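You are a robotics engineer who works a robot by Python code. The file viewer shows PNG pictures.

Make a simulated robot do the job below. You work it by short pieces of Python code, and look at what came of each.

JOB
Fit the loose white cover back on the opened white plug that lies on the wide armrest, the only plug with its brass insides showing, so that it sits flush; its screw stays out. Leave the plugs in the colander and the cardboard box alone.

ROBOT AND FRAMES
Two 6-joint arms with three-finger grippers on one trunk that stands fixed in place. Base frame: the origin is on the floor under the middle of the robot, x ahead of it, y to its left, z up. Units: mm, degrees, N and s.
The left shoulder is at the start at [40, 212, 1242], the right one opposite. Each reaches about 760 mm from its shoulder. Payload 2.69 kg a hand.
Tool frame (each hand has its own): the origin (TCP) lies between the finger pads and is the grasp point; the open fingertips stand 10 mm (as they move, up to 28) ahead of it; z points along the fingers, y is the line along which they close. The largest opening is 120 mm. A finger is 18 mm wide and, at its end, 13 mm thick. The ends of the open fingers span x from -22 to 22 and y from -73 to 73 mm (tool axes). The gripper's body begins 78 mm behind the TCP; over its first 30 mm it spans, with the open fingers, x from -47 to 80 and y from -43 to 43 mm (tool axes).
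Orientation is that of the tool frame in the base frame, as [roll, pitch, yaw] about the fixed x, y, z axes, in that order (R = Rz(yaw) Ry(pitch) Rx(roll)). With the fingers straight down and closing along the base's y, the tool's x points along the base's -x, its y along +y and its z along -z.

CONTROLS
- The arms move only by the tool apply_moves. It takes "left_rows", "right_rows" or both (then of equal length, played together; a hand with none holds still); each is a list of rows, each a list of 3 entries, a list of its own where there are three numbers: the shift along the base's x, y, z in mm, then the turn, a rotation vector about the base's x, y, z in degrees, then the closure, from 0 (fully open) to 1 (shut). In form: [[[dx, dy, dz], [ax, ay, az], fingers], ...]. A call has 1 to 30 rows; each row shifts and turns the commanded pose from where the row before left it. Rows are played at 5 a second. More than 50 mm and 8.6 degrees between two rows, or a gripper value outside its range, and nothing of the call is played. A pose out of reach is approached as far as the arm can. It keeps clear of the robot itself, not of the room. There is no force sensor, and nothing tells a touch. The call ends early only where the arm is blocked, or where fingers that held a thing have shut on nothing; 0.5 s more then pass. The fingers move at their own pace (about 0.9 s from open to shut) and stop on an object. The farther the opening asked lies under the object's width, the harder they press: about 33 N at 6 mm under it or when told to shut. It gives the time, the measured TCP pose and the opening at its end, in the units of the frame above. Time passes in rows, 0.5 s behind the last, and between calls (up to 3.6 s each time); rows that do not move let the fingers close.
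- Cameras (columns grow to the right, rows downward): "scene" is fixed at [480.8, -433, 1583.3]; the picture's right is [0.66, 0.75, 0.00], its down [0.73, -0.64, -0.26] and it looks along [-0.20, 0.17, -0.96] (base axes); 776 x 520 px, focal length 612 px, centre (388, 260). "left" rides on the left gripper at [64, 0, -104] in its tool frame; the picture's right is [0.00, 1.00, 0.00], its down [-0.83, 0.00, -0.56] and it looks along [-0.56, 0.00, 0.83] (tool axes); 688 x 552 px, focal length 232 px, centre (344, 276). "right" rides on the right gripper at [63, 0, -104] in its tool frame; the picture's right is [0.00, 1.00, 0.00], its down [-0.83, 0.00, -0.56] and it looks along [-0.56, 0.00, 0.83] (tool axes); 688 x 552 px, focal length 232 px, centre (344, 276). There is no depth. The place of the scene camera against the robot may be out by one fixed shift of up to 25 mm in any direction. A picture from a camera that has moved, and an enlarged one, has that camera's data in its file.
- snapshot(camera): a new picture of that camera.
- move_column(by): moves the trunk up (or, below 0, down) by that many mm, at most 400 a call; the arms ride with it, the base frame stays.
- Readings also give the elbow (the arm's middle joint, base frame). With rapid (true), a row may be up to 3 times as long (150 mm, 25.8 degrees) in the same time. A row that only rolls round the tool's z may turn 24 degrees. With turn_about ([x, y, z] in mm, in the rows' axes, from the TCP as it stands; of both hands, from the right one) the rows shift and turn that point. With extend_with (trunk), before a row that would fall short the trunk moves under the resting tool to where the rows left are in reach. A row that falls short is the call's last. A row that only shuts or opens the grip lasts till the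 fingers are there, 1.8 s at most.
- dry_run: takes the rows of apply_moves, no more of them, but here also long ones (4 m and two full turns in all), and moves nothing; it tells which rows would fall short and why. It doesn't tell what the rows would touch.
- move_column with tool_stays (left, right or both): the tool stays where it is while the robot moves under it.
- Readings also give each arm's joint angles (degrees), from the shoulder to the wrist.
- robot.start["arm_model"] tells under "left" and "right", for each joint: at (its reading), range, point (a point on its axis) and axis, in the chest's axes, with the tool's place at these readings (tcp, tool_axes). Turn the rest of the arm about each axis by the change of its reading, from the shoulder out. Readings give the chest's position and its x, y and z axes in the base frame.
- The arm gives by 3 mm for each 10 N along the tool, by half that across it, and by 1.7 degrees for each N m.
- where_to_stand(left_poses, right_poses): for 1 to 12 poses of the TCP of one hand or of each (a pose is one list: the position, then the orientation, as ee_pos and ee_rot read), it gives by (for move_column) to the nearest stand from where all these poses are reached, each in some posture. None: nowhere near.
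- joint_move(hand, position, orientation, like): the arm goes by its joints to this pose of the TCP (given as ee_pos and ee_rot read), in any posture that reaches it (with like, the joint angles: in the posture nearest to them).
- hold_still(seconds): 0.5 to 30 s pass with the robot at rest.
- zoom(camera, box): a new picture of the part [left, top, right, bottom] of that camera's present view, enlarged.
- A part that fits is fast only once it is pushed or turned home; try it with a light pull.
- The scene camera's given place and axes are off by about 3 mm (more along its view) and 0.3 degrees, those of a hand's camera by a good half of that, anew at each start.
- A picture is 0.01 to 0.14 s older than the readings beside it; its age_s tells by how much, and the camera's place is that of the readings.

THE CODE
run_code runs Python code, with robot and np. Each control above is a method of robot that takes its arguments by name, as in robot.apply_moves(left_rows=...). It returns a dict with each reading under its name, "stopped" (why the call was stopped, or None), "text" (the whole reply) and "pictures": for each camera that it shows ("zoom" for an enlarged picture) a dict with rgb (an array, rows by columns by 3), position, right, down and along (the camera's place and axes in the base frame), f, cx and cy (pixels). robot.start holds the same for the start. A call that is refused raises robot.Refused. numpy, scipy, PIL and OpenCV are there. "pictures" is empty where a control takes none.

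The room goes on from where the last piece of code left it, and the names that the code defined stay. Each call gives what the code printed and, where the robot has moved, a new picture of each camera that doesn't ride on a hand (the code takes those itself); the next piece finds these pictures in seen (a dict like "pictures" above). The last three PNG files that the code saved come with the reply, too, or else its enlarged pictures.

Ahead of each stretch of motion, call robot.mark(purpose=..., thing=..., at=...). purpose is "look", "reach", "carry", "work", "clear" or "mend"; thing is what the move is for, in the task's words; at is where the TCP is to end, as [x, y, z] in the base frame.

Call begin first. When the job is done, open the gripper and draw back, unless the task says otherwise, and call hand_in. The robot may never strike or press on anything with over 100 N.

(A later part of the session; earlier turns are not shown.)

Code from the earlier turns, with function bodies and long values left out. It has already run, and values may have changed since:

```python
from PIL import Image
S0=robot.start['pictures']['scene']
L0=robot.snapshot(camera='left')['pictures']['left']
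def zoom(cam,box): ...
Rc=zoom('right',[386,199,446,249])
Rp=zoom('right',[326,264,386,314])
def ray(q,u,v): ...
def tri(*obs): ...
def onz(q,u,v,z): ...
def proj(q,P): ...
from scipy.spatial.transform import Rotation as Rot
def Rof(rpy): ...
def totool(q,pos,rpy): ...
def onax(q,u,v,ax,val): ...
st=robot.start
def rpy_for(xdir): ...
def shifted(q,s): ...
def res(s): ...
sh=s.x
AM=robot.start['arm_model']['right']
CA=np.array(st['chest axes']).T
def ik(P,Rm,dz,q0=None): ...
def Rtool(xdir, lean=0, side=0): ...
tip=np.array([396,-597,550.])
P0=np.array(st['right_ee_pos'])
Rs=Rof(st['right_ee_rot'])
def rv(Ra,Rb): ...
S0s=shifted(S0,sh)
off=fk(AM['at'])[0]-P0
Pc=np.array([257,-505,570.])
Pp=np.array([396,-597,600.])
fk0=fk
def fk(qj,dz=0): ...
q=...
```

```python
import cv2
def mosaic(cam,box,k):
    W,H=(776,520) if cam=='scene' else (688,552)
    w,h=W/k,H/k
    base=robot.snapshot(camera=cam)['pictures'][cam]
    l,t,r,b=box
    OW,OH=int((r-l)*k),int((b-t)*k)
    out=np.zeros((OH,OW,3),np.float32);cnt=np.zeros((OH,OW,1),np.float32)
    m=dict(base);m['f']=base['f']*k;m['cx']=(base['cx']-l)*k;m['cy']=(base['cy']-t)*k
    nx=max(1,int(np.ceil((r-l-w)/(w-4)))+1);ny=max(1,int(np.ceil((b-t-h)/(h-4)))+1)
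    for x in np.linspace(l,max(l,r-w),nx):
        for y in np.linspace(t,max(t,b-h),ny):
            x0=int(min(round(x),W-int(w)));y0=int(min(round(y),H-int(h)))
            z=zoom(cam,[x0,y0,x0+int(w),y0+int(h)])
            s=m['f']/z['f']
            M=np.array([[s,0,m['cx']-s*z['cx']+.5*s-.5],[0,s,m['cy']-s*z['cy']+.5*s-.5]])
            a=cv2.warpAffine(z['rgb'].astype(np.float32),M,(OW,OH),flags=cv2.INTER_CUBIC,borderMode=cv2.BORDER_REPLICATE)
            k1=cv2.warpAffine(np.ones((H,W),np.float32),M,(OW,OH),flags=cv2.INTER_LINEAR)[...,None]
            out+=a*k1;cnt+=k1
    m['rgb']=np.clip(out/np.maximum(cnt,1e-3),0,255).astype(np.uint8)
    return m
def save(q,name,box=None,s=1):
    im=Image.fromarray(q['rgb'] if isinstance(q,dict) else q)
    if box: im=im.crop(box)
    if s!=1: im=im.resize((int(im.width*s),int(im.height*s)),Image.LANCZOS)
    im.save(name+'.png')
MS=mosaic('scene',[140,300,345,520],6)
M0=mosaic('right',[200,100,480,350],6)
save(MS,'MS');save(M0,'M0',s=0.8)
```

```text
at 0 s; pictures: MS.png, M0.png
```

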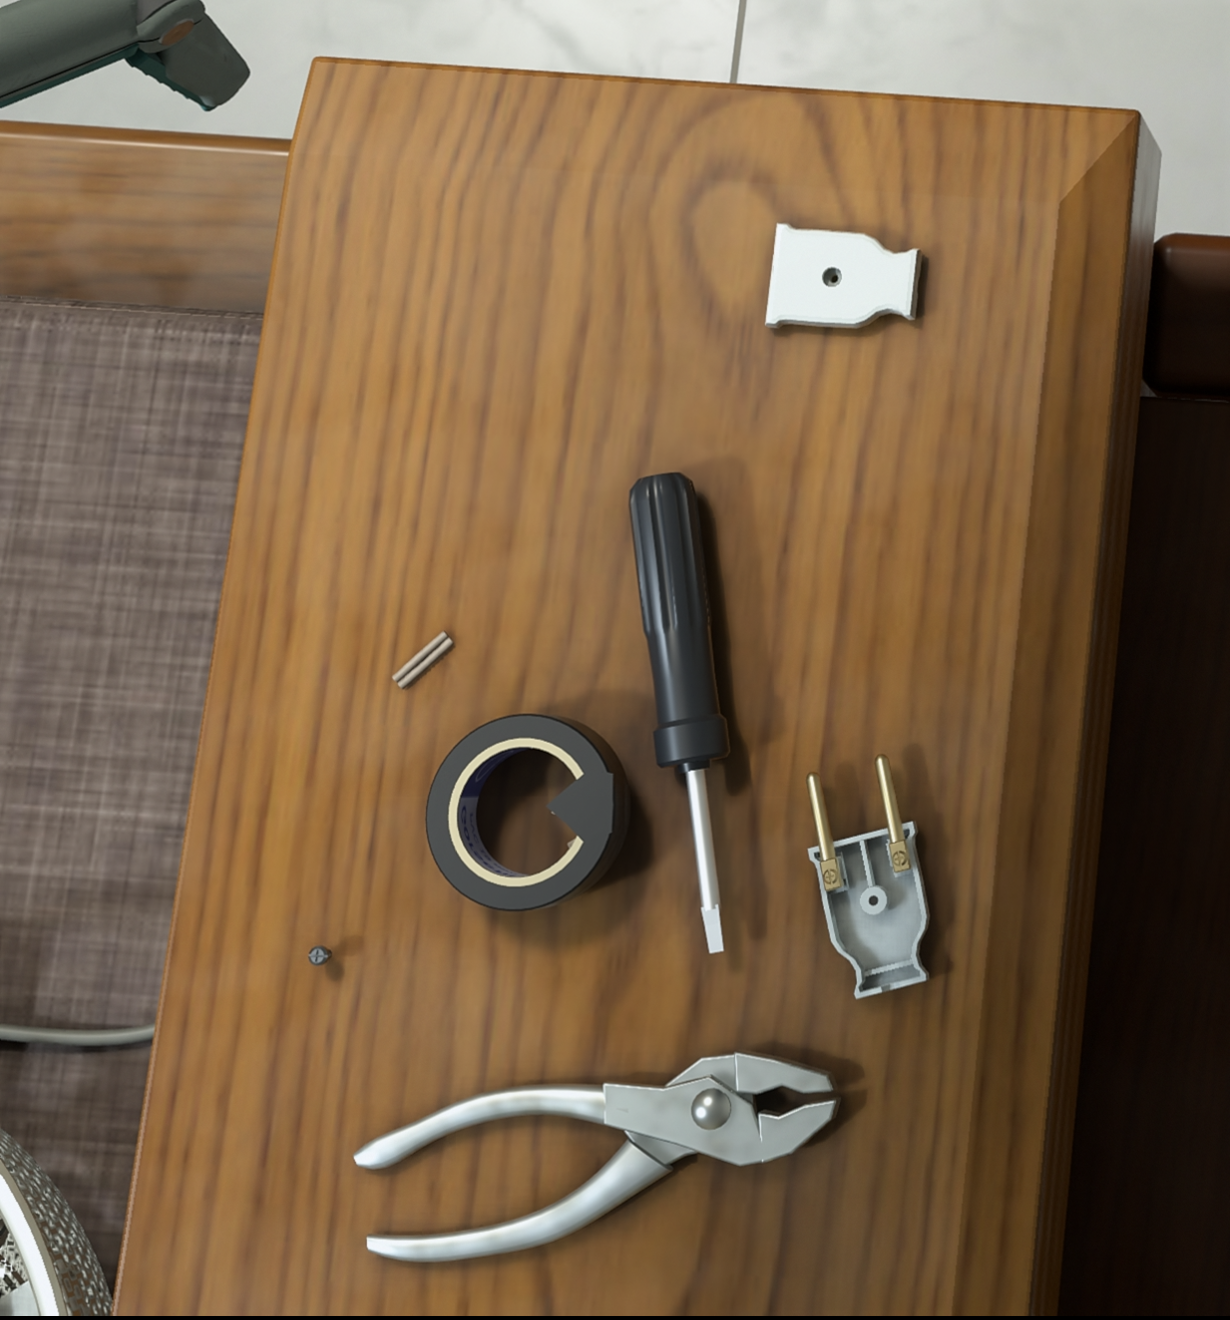

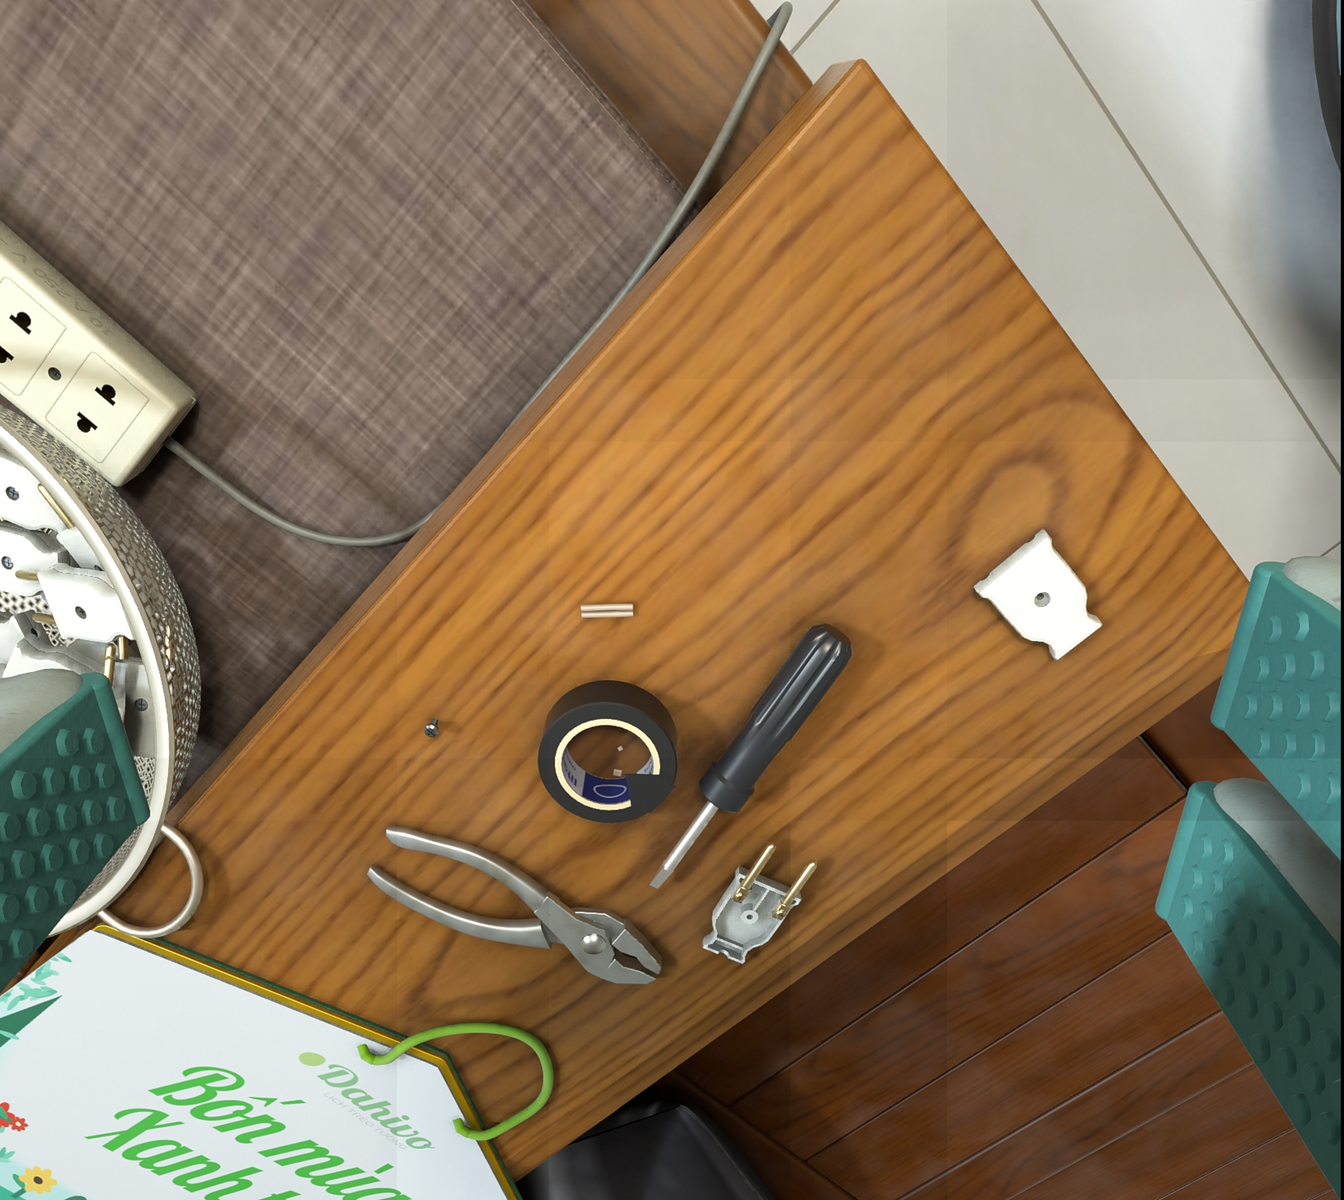

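```python
cmdP=P0.copy();cmdR=Rs.copy();cmdG=0.0;LOG=[]
def rows_to(P,Rm,g,n,P_from=None,R_from=None,g_from=None):
    Pa=cmdP if P_from is None else P_from;Ra=cmdR if R_from is None else R_from;ga=cmdG if g_from is None else g_from
    t=np.linspace(0,1,n+1);s=t*t*(3-2*t) if n>2 else t
    d=np.array(P)-Pa;w=rv(Ra,Rm)
    return [[[float(x) for x in d*(s[i+1]-s[i])],[float(x) for x in w*(s[i+1]-s[i])],float(ga+(g-ga)*s[i+1])] for i in range(n)]
def play(rows,**kw):
    global cmdP,cmdR,cmdG,last
    r=robot.apply_moves(right_rows=rows,**kw)
    for d,w,g in rows:
        cmdP=cmdP+np.array(d);cmdR=Rot.from_rotvec(np.radians(w)).as_matrix()@cmdR;cmdG=g
    report(r);return r
def report(r):
    global last
    last=r;LOG.append((cmdP.copy(),cmdR.copy(),r))
    print('stopped',r['stopped'],'t',r['t'],'\npos',r['right_ee_pos'],'rot',r['right_ee_rot'],'gap',r['right_finger_gap'],'\ncmd',cmdP,Rot.from_matrix(cmdR).as_euler('xyz',degrees=True),cmdG,'\nq',r['right_joint angles'],r['trunk travel left (down, up)'],r['chest position'],r['chest axes'][2])
robot.mark(purpose='reach',thing='loose white cover',at=[258,-503,570])
r=play(rows_to([255.5,-507.5,811],Rtool(222,2),0.62,8))
r1=r
M1=mosaic('right',[170,150,520,395],4)
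save(M1,'M1')
```

```text
stopped None t 2.7 
pos [256.5, -505.5, 811.3] rot [-179.7, 2.1, -138.0] gap 45.1 
cmd [ 255.5 -507.5  811. ] [-180.    2. -138.] 0.62 
q [-13.3, 61.5, 0.0, 91.4, 61.2, -76.5, -40.6] [-369.0, 128.0] [-20.5, -25.9, 1245.9] [-0.0157, -0.0218, 0.9996]
at 3 s; pictures: scene, M1.png
```

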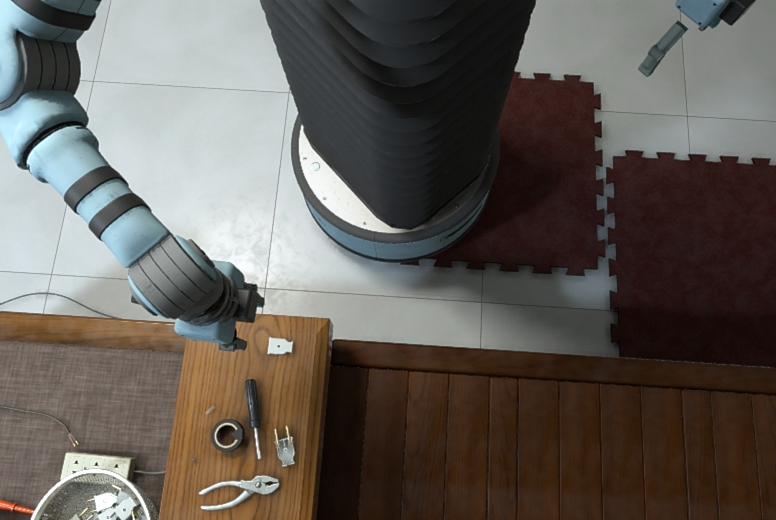

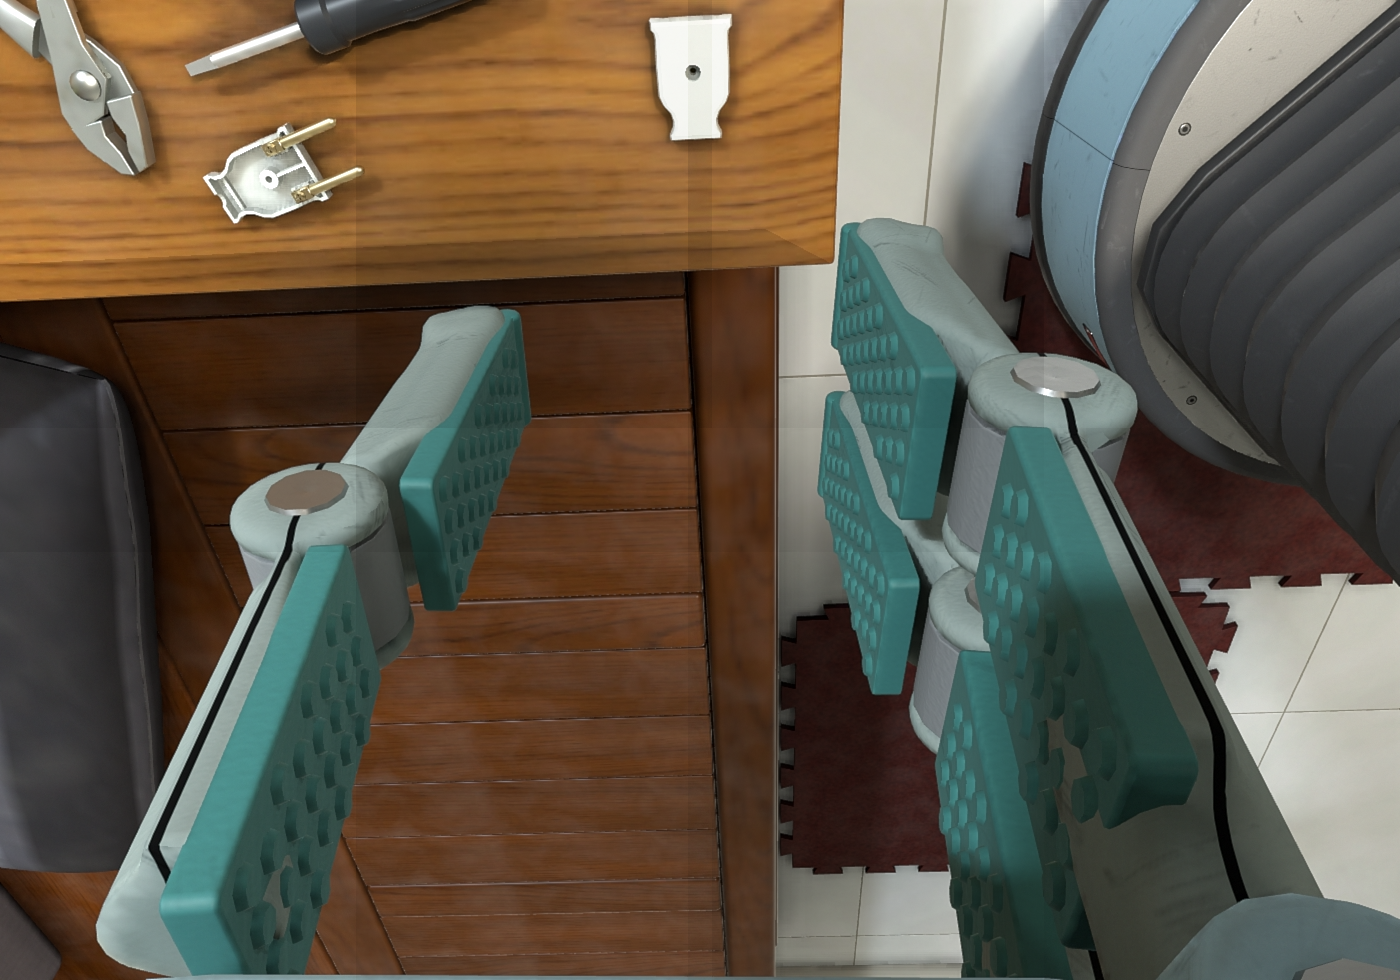

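```python
M1=mosaic('right',[60,0,460,335],6)
save(M1,'M1',s=0.6)
save(M1,'M1f',box=(1200,1180,2200,2000),s=1.4)
print({k:v for k,v in M1.items() if k!='rgb'})
print(totool(M1,r1['right_ee_pos'],r1['right_ee_rot'])['position'])
u,v=(693/4+170-60)*6,(72/4+150)*6
print(tri((M1,u,v),(Rc,356.5,286)))
u,v=(269/4+170-60)*6,(179/4+150)*6
print(tri((M1,u,v),(Rp,346,298)))
SF1=zoom('scene',[170,270,299,357]);save(SF1,'SF1')
```

```text
{'position': array([ 207.3, -552.1,  913.3]), 'right': array([-0.67,  0.74, -0.01]), 'down': array([0.6 , 0.55, 0.59]), 'along': array([ 0.44,  0.39, -0.81]), 'f': 1391.4, 'cx': 1704.0, 'cy': 1656.0, 'age_s': 0.045}
[  63.96   -2.26 -104.4 ]
(array([ 260.68, -505.9 ,  548.85]), [1.42, 1.42])
(array([ 399.59, -602.21,  549.62]), [0.87, 0.87])
at 3 s; pictures: M1.png, M1f.png, SF1.png
```

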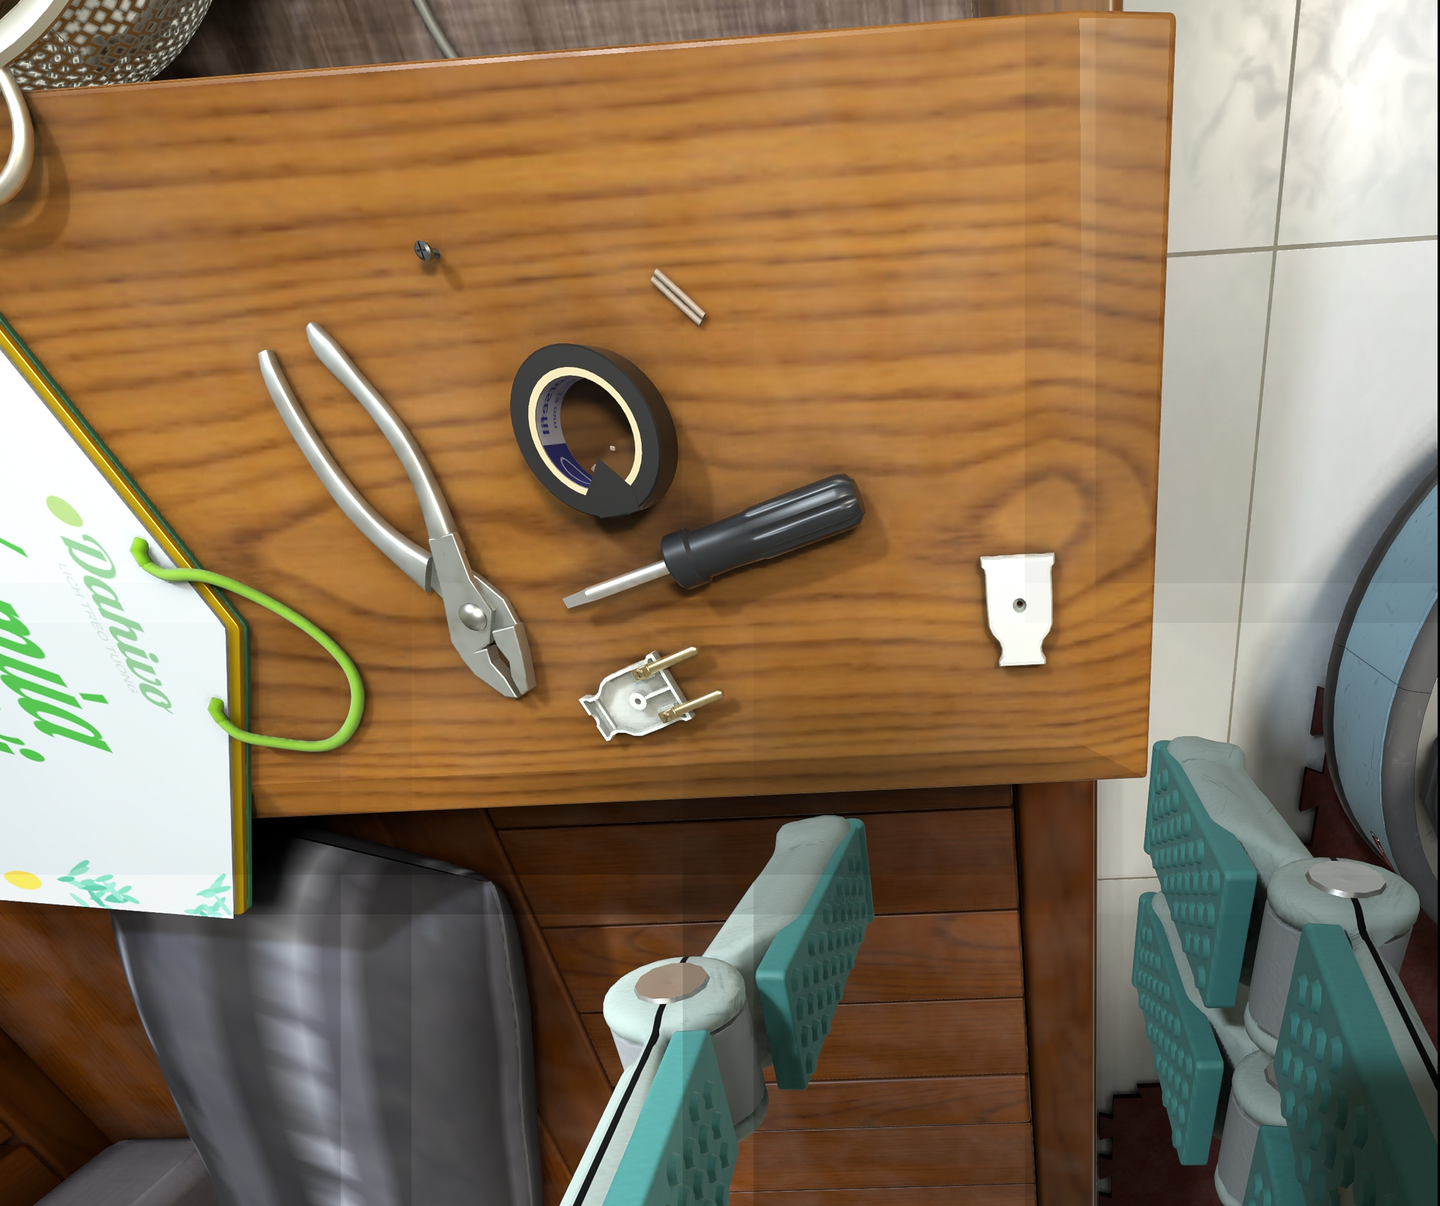

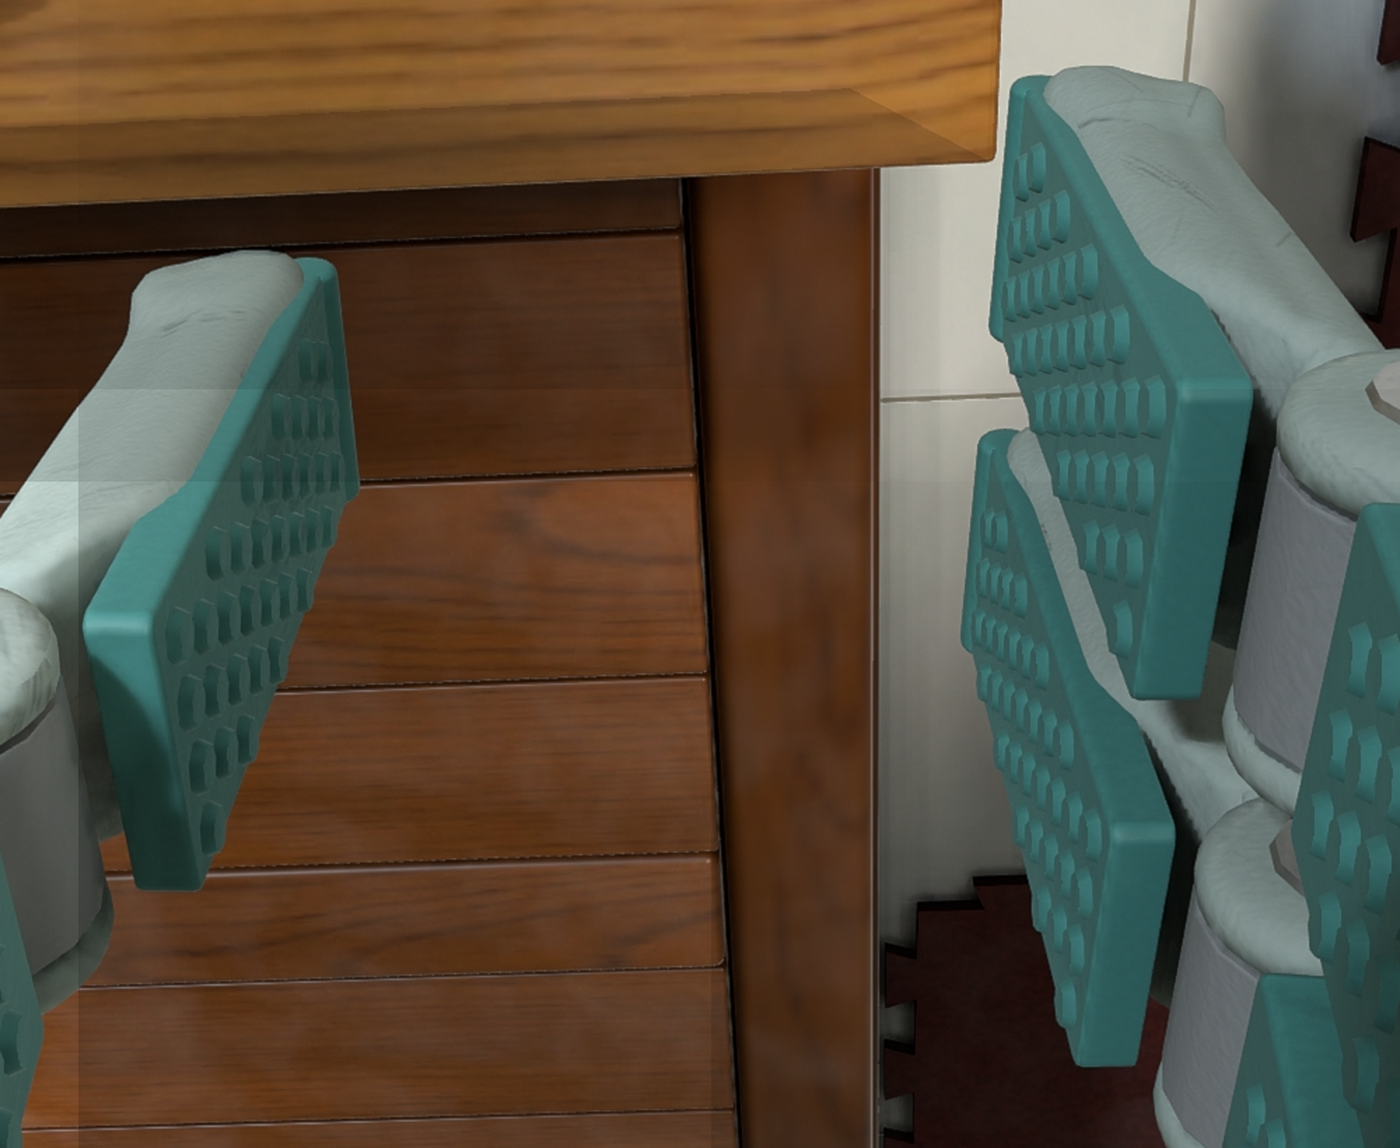

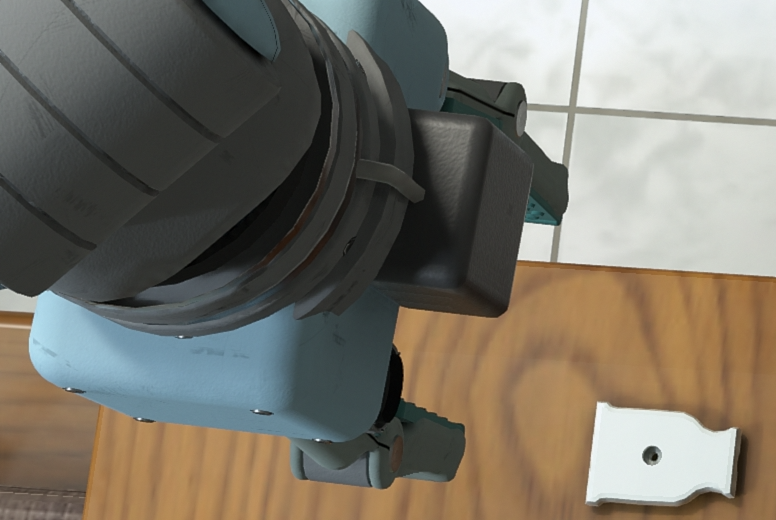

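```python
CZ=np.array([-0.0158,-0.0222,0.9996])
r=robot.move_column(by=-200);cmdP=cmdP-200*CZ;report(r);r2=r
M2=mosaic('right',[0,0,470,335],6)
save(M2,'M2',s=0.5)
print({k:v for k,v in M2.items() if k!='rgb'})
print(totool(M2,r2['right_ee_pos'],r2['right_ee_rot'])['position'])
C2=zoom('right',[285,180,399,272]);save(C2,'C2',s=2)
SF2=zoom('scene',[200,295,329,382]);save(SF2,'SF2',s=1.5)
```

```text
stopped None t 5.7 
pos [255.4, -506.6, 613.3] rot [-179.4, 2.3, -138.2] gap 45.1 
cmd [ 258.66 -503.06  611.08] [-180.    2. -138.] 0.62 
q [-14.9, 62.9, 0.0, 91.2, 62.5, -74.6, -40.7] [-169.0, 328.0] [-18.0, -21.9, 1047.0] [-0.0159, -0.0216, 0.9996]
{'position': array([ 206. , -551.5,  714.8]), 'right': array([-0.67,  0.74, -0.01]), 'down': array([0.59, 0.55, 0.59]), 'along': array([ 0.44,  0.39, -0.81]), 'f': 1391.4, 'cx': 2064.0, 'cy': 1656.0, 'age_s': 0.025}
[  62.63   -1.64 -104.09]
at 6 s; pictures: scene, M2.png, C2.png, SF2.png
```

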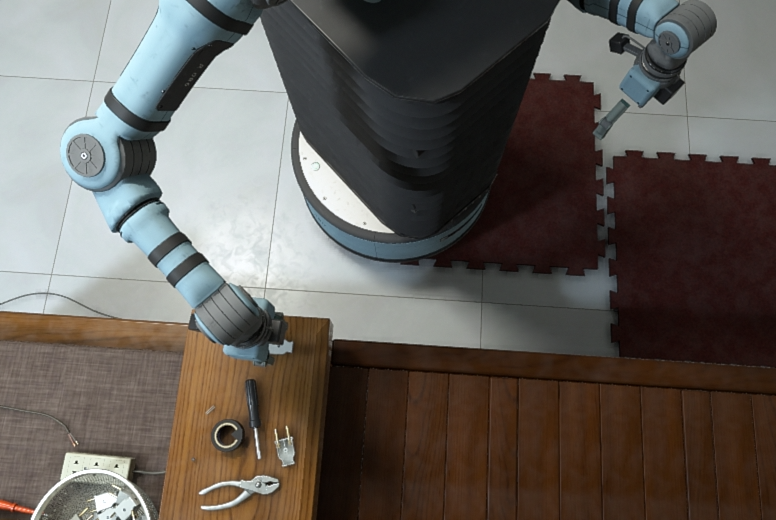

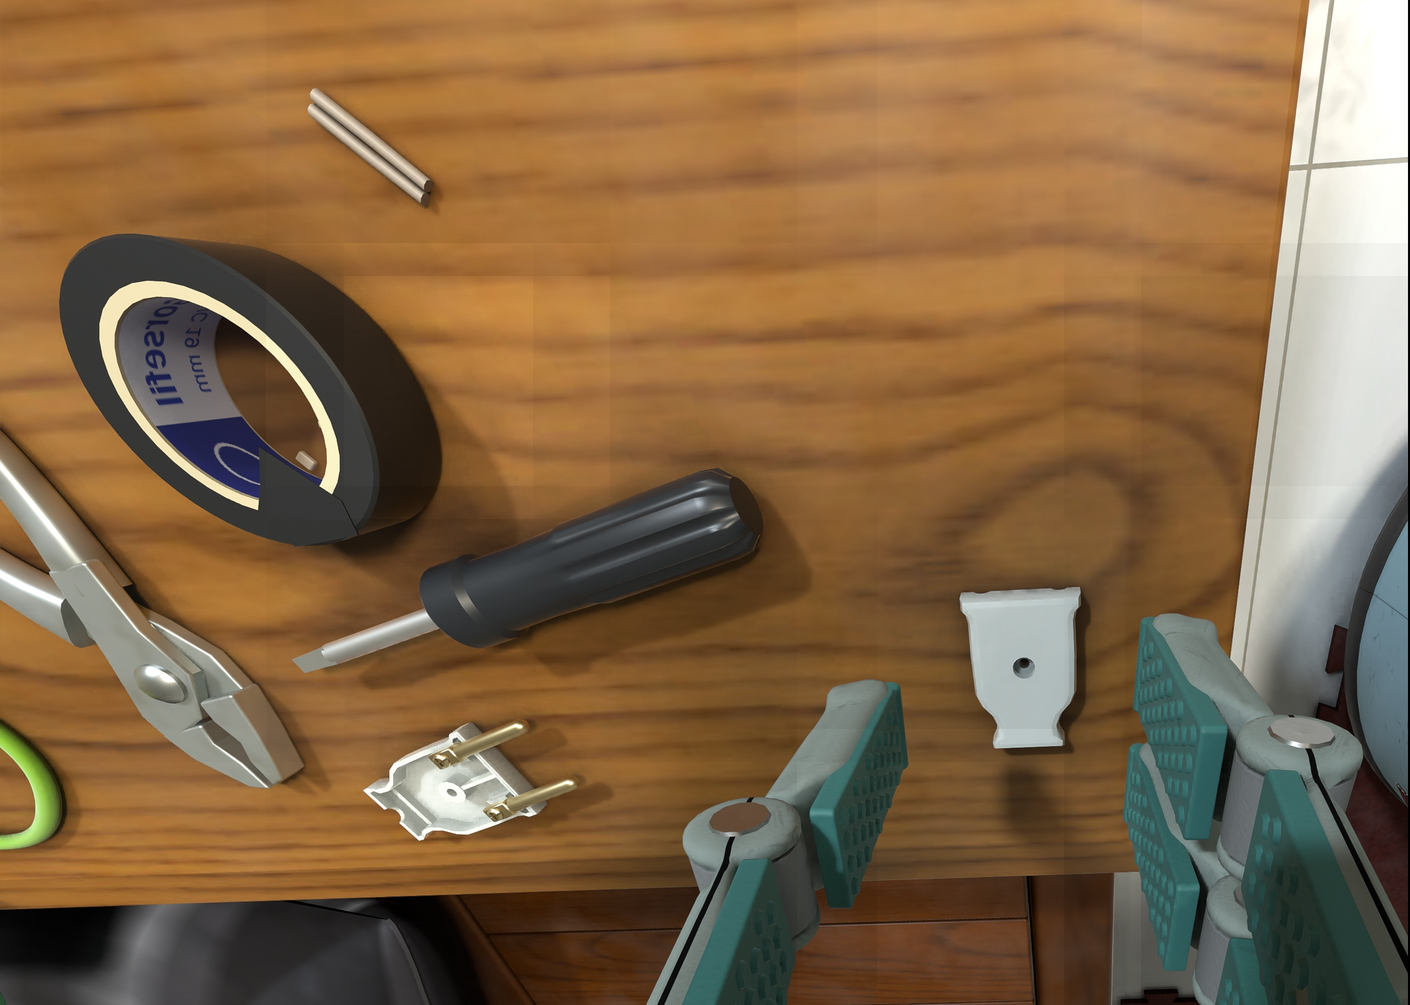

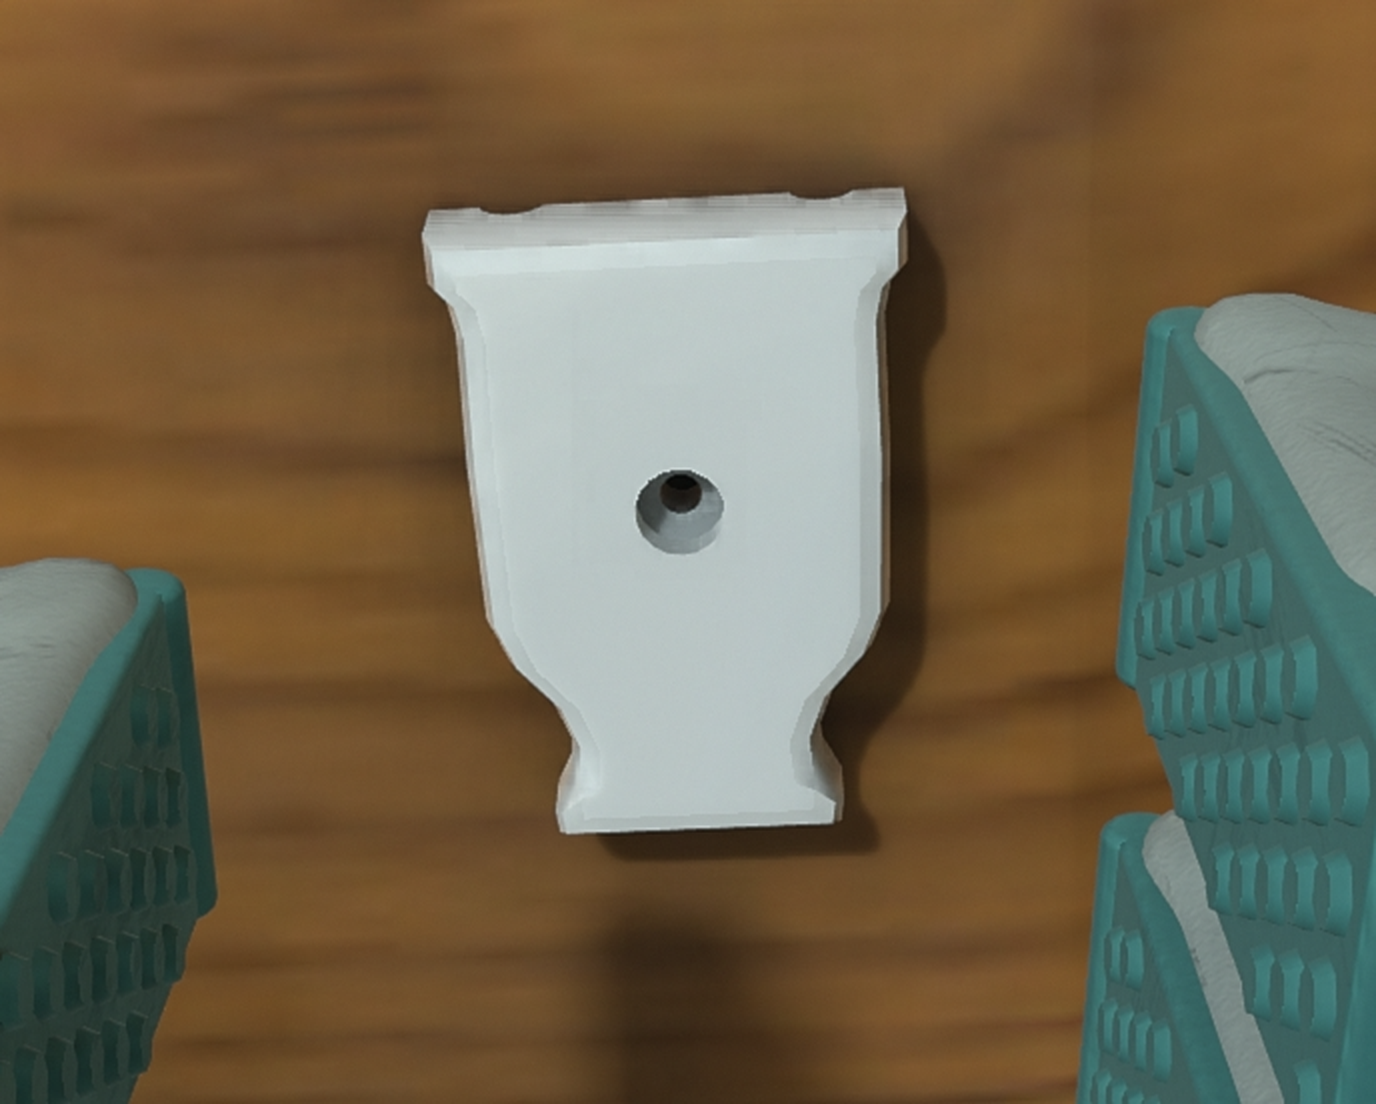

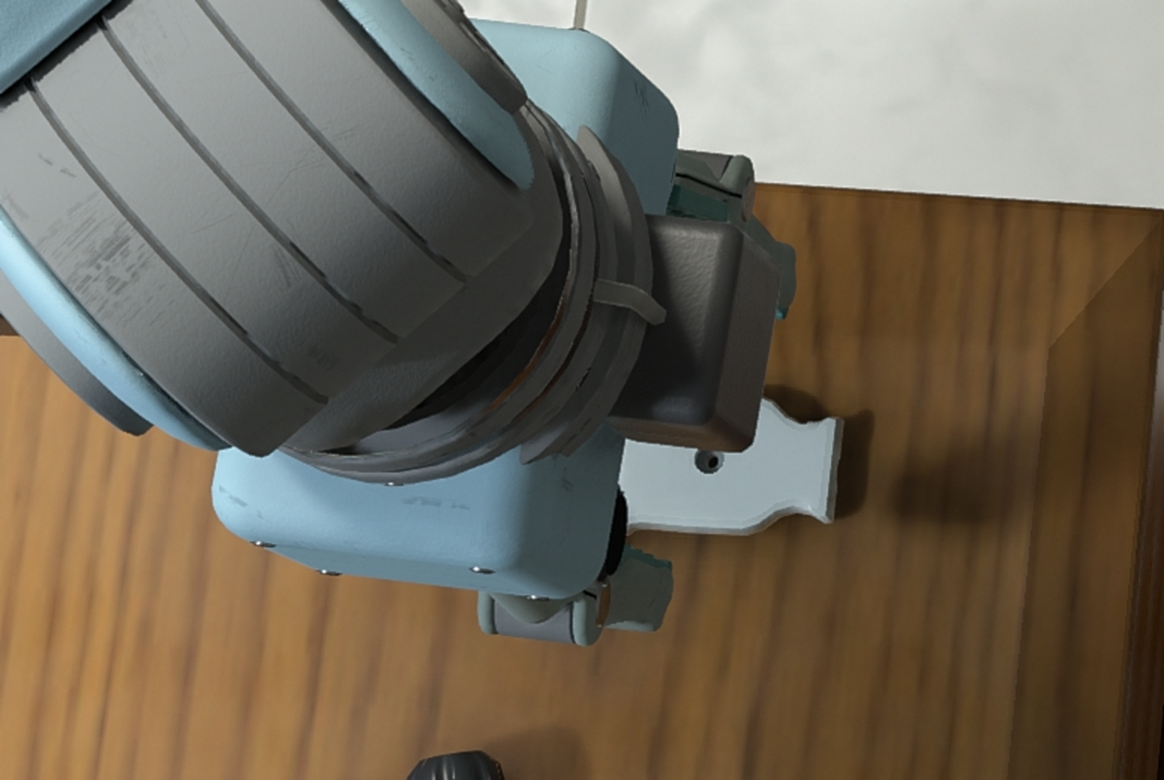

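```python
cmdP=np.array([255.5,-507.5,611.])
# local armrest frame: a along 45deg, b along -45deg
EA=np.array([1,1,0])/2**.5;EB=np.array([1,-1,0])/2**.5
def rect(q,O,na,nb,res,ea=EA,eb=EB):
    a,b=np.meshgrid((np.arange(na)+.5)*res,(np.arange(nb)+.5)*res)
    P=np.array(O)+a[...,None]*ea+b[...,None]*eb
    uv=(proj(q,P)-.5).astype(np.float32)
    src=q['rgb']
    sc=np.linalg.norm(uv[nb//2,na//2+1]-uv[nb//2,na//2])
    if sc>1.5: src=cv2.GaussianBlur(src,(0,0),sc*.4)
    return cv2.remap(src,uv[...,0],uv[...,1],cv2.INTER_CUBIC)
O=np.array([260,-502,541.])-150*EA-70*EB
ims=[rect(q,O,500,700,0.5) for q in (shifted(MS,sh),M0,M1,M2)]
save(np.hstack(ims),'rect',s=0.9)
```

```text
at 6 s; pictures: rect.png
```

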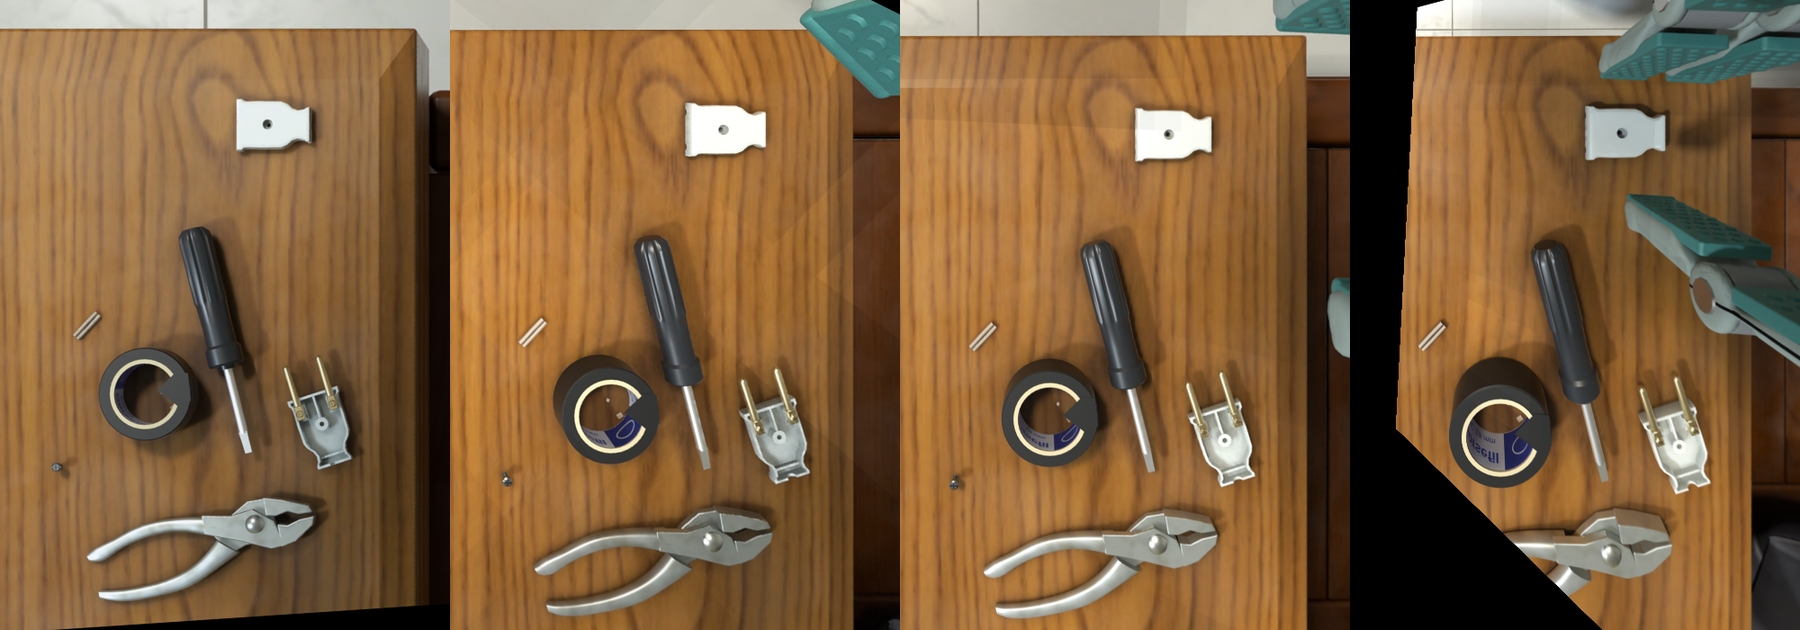

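```python
from PIL import ImageDraw
V={'S':shifted(MS,sh),'0':M0,'1':M1,'2':M2}
def gridim(a,step=50):
    im=Image.fromarray(a);d=ImageDraw.Draw(im)
    for x in range(0,im.width,step): d.line([(x,0),(x,6)],fill=(0,255,255));d.text((x+2,6),str(x),fill=(0,255,255))
    for y in range(0,im.height,step): d.line([(0,y),(6,y)],fill=(0,255,255));d.text((8,y),str(y),fill=(0,255,255))
    return np.array(im)
Oc=np.array([260,-504,548.])-27*EA-25*EB
a=[rect(q,Oc,750,625,0.08) for q in V.values()]
save(gridim(np.vstack([np.hstack(a[:2]),np.hstack(a[2:])])),'rc')
Op=np.array([399,-600,548.])-30*EA-42*EB
a=[rect(q,Op,600,760,0.1) for q in V.values()]
save(gridim(np.hstack(a[:2])),'rp1');save(gridim(np.hstack(a[2:])),'rp2')
```

```text
at 6 s; pictures: rc.png, rp1.png, rp2.png
```

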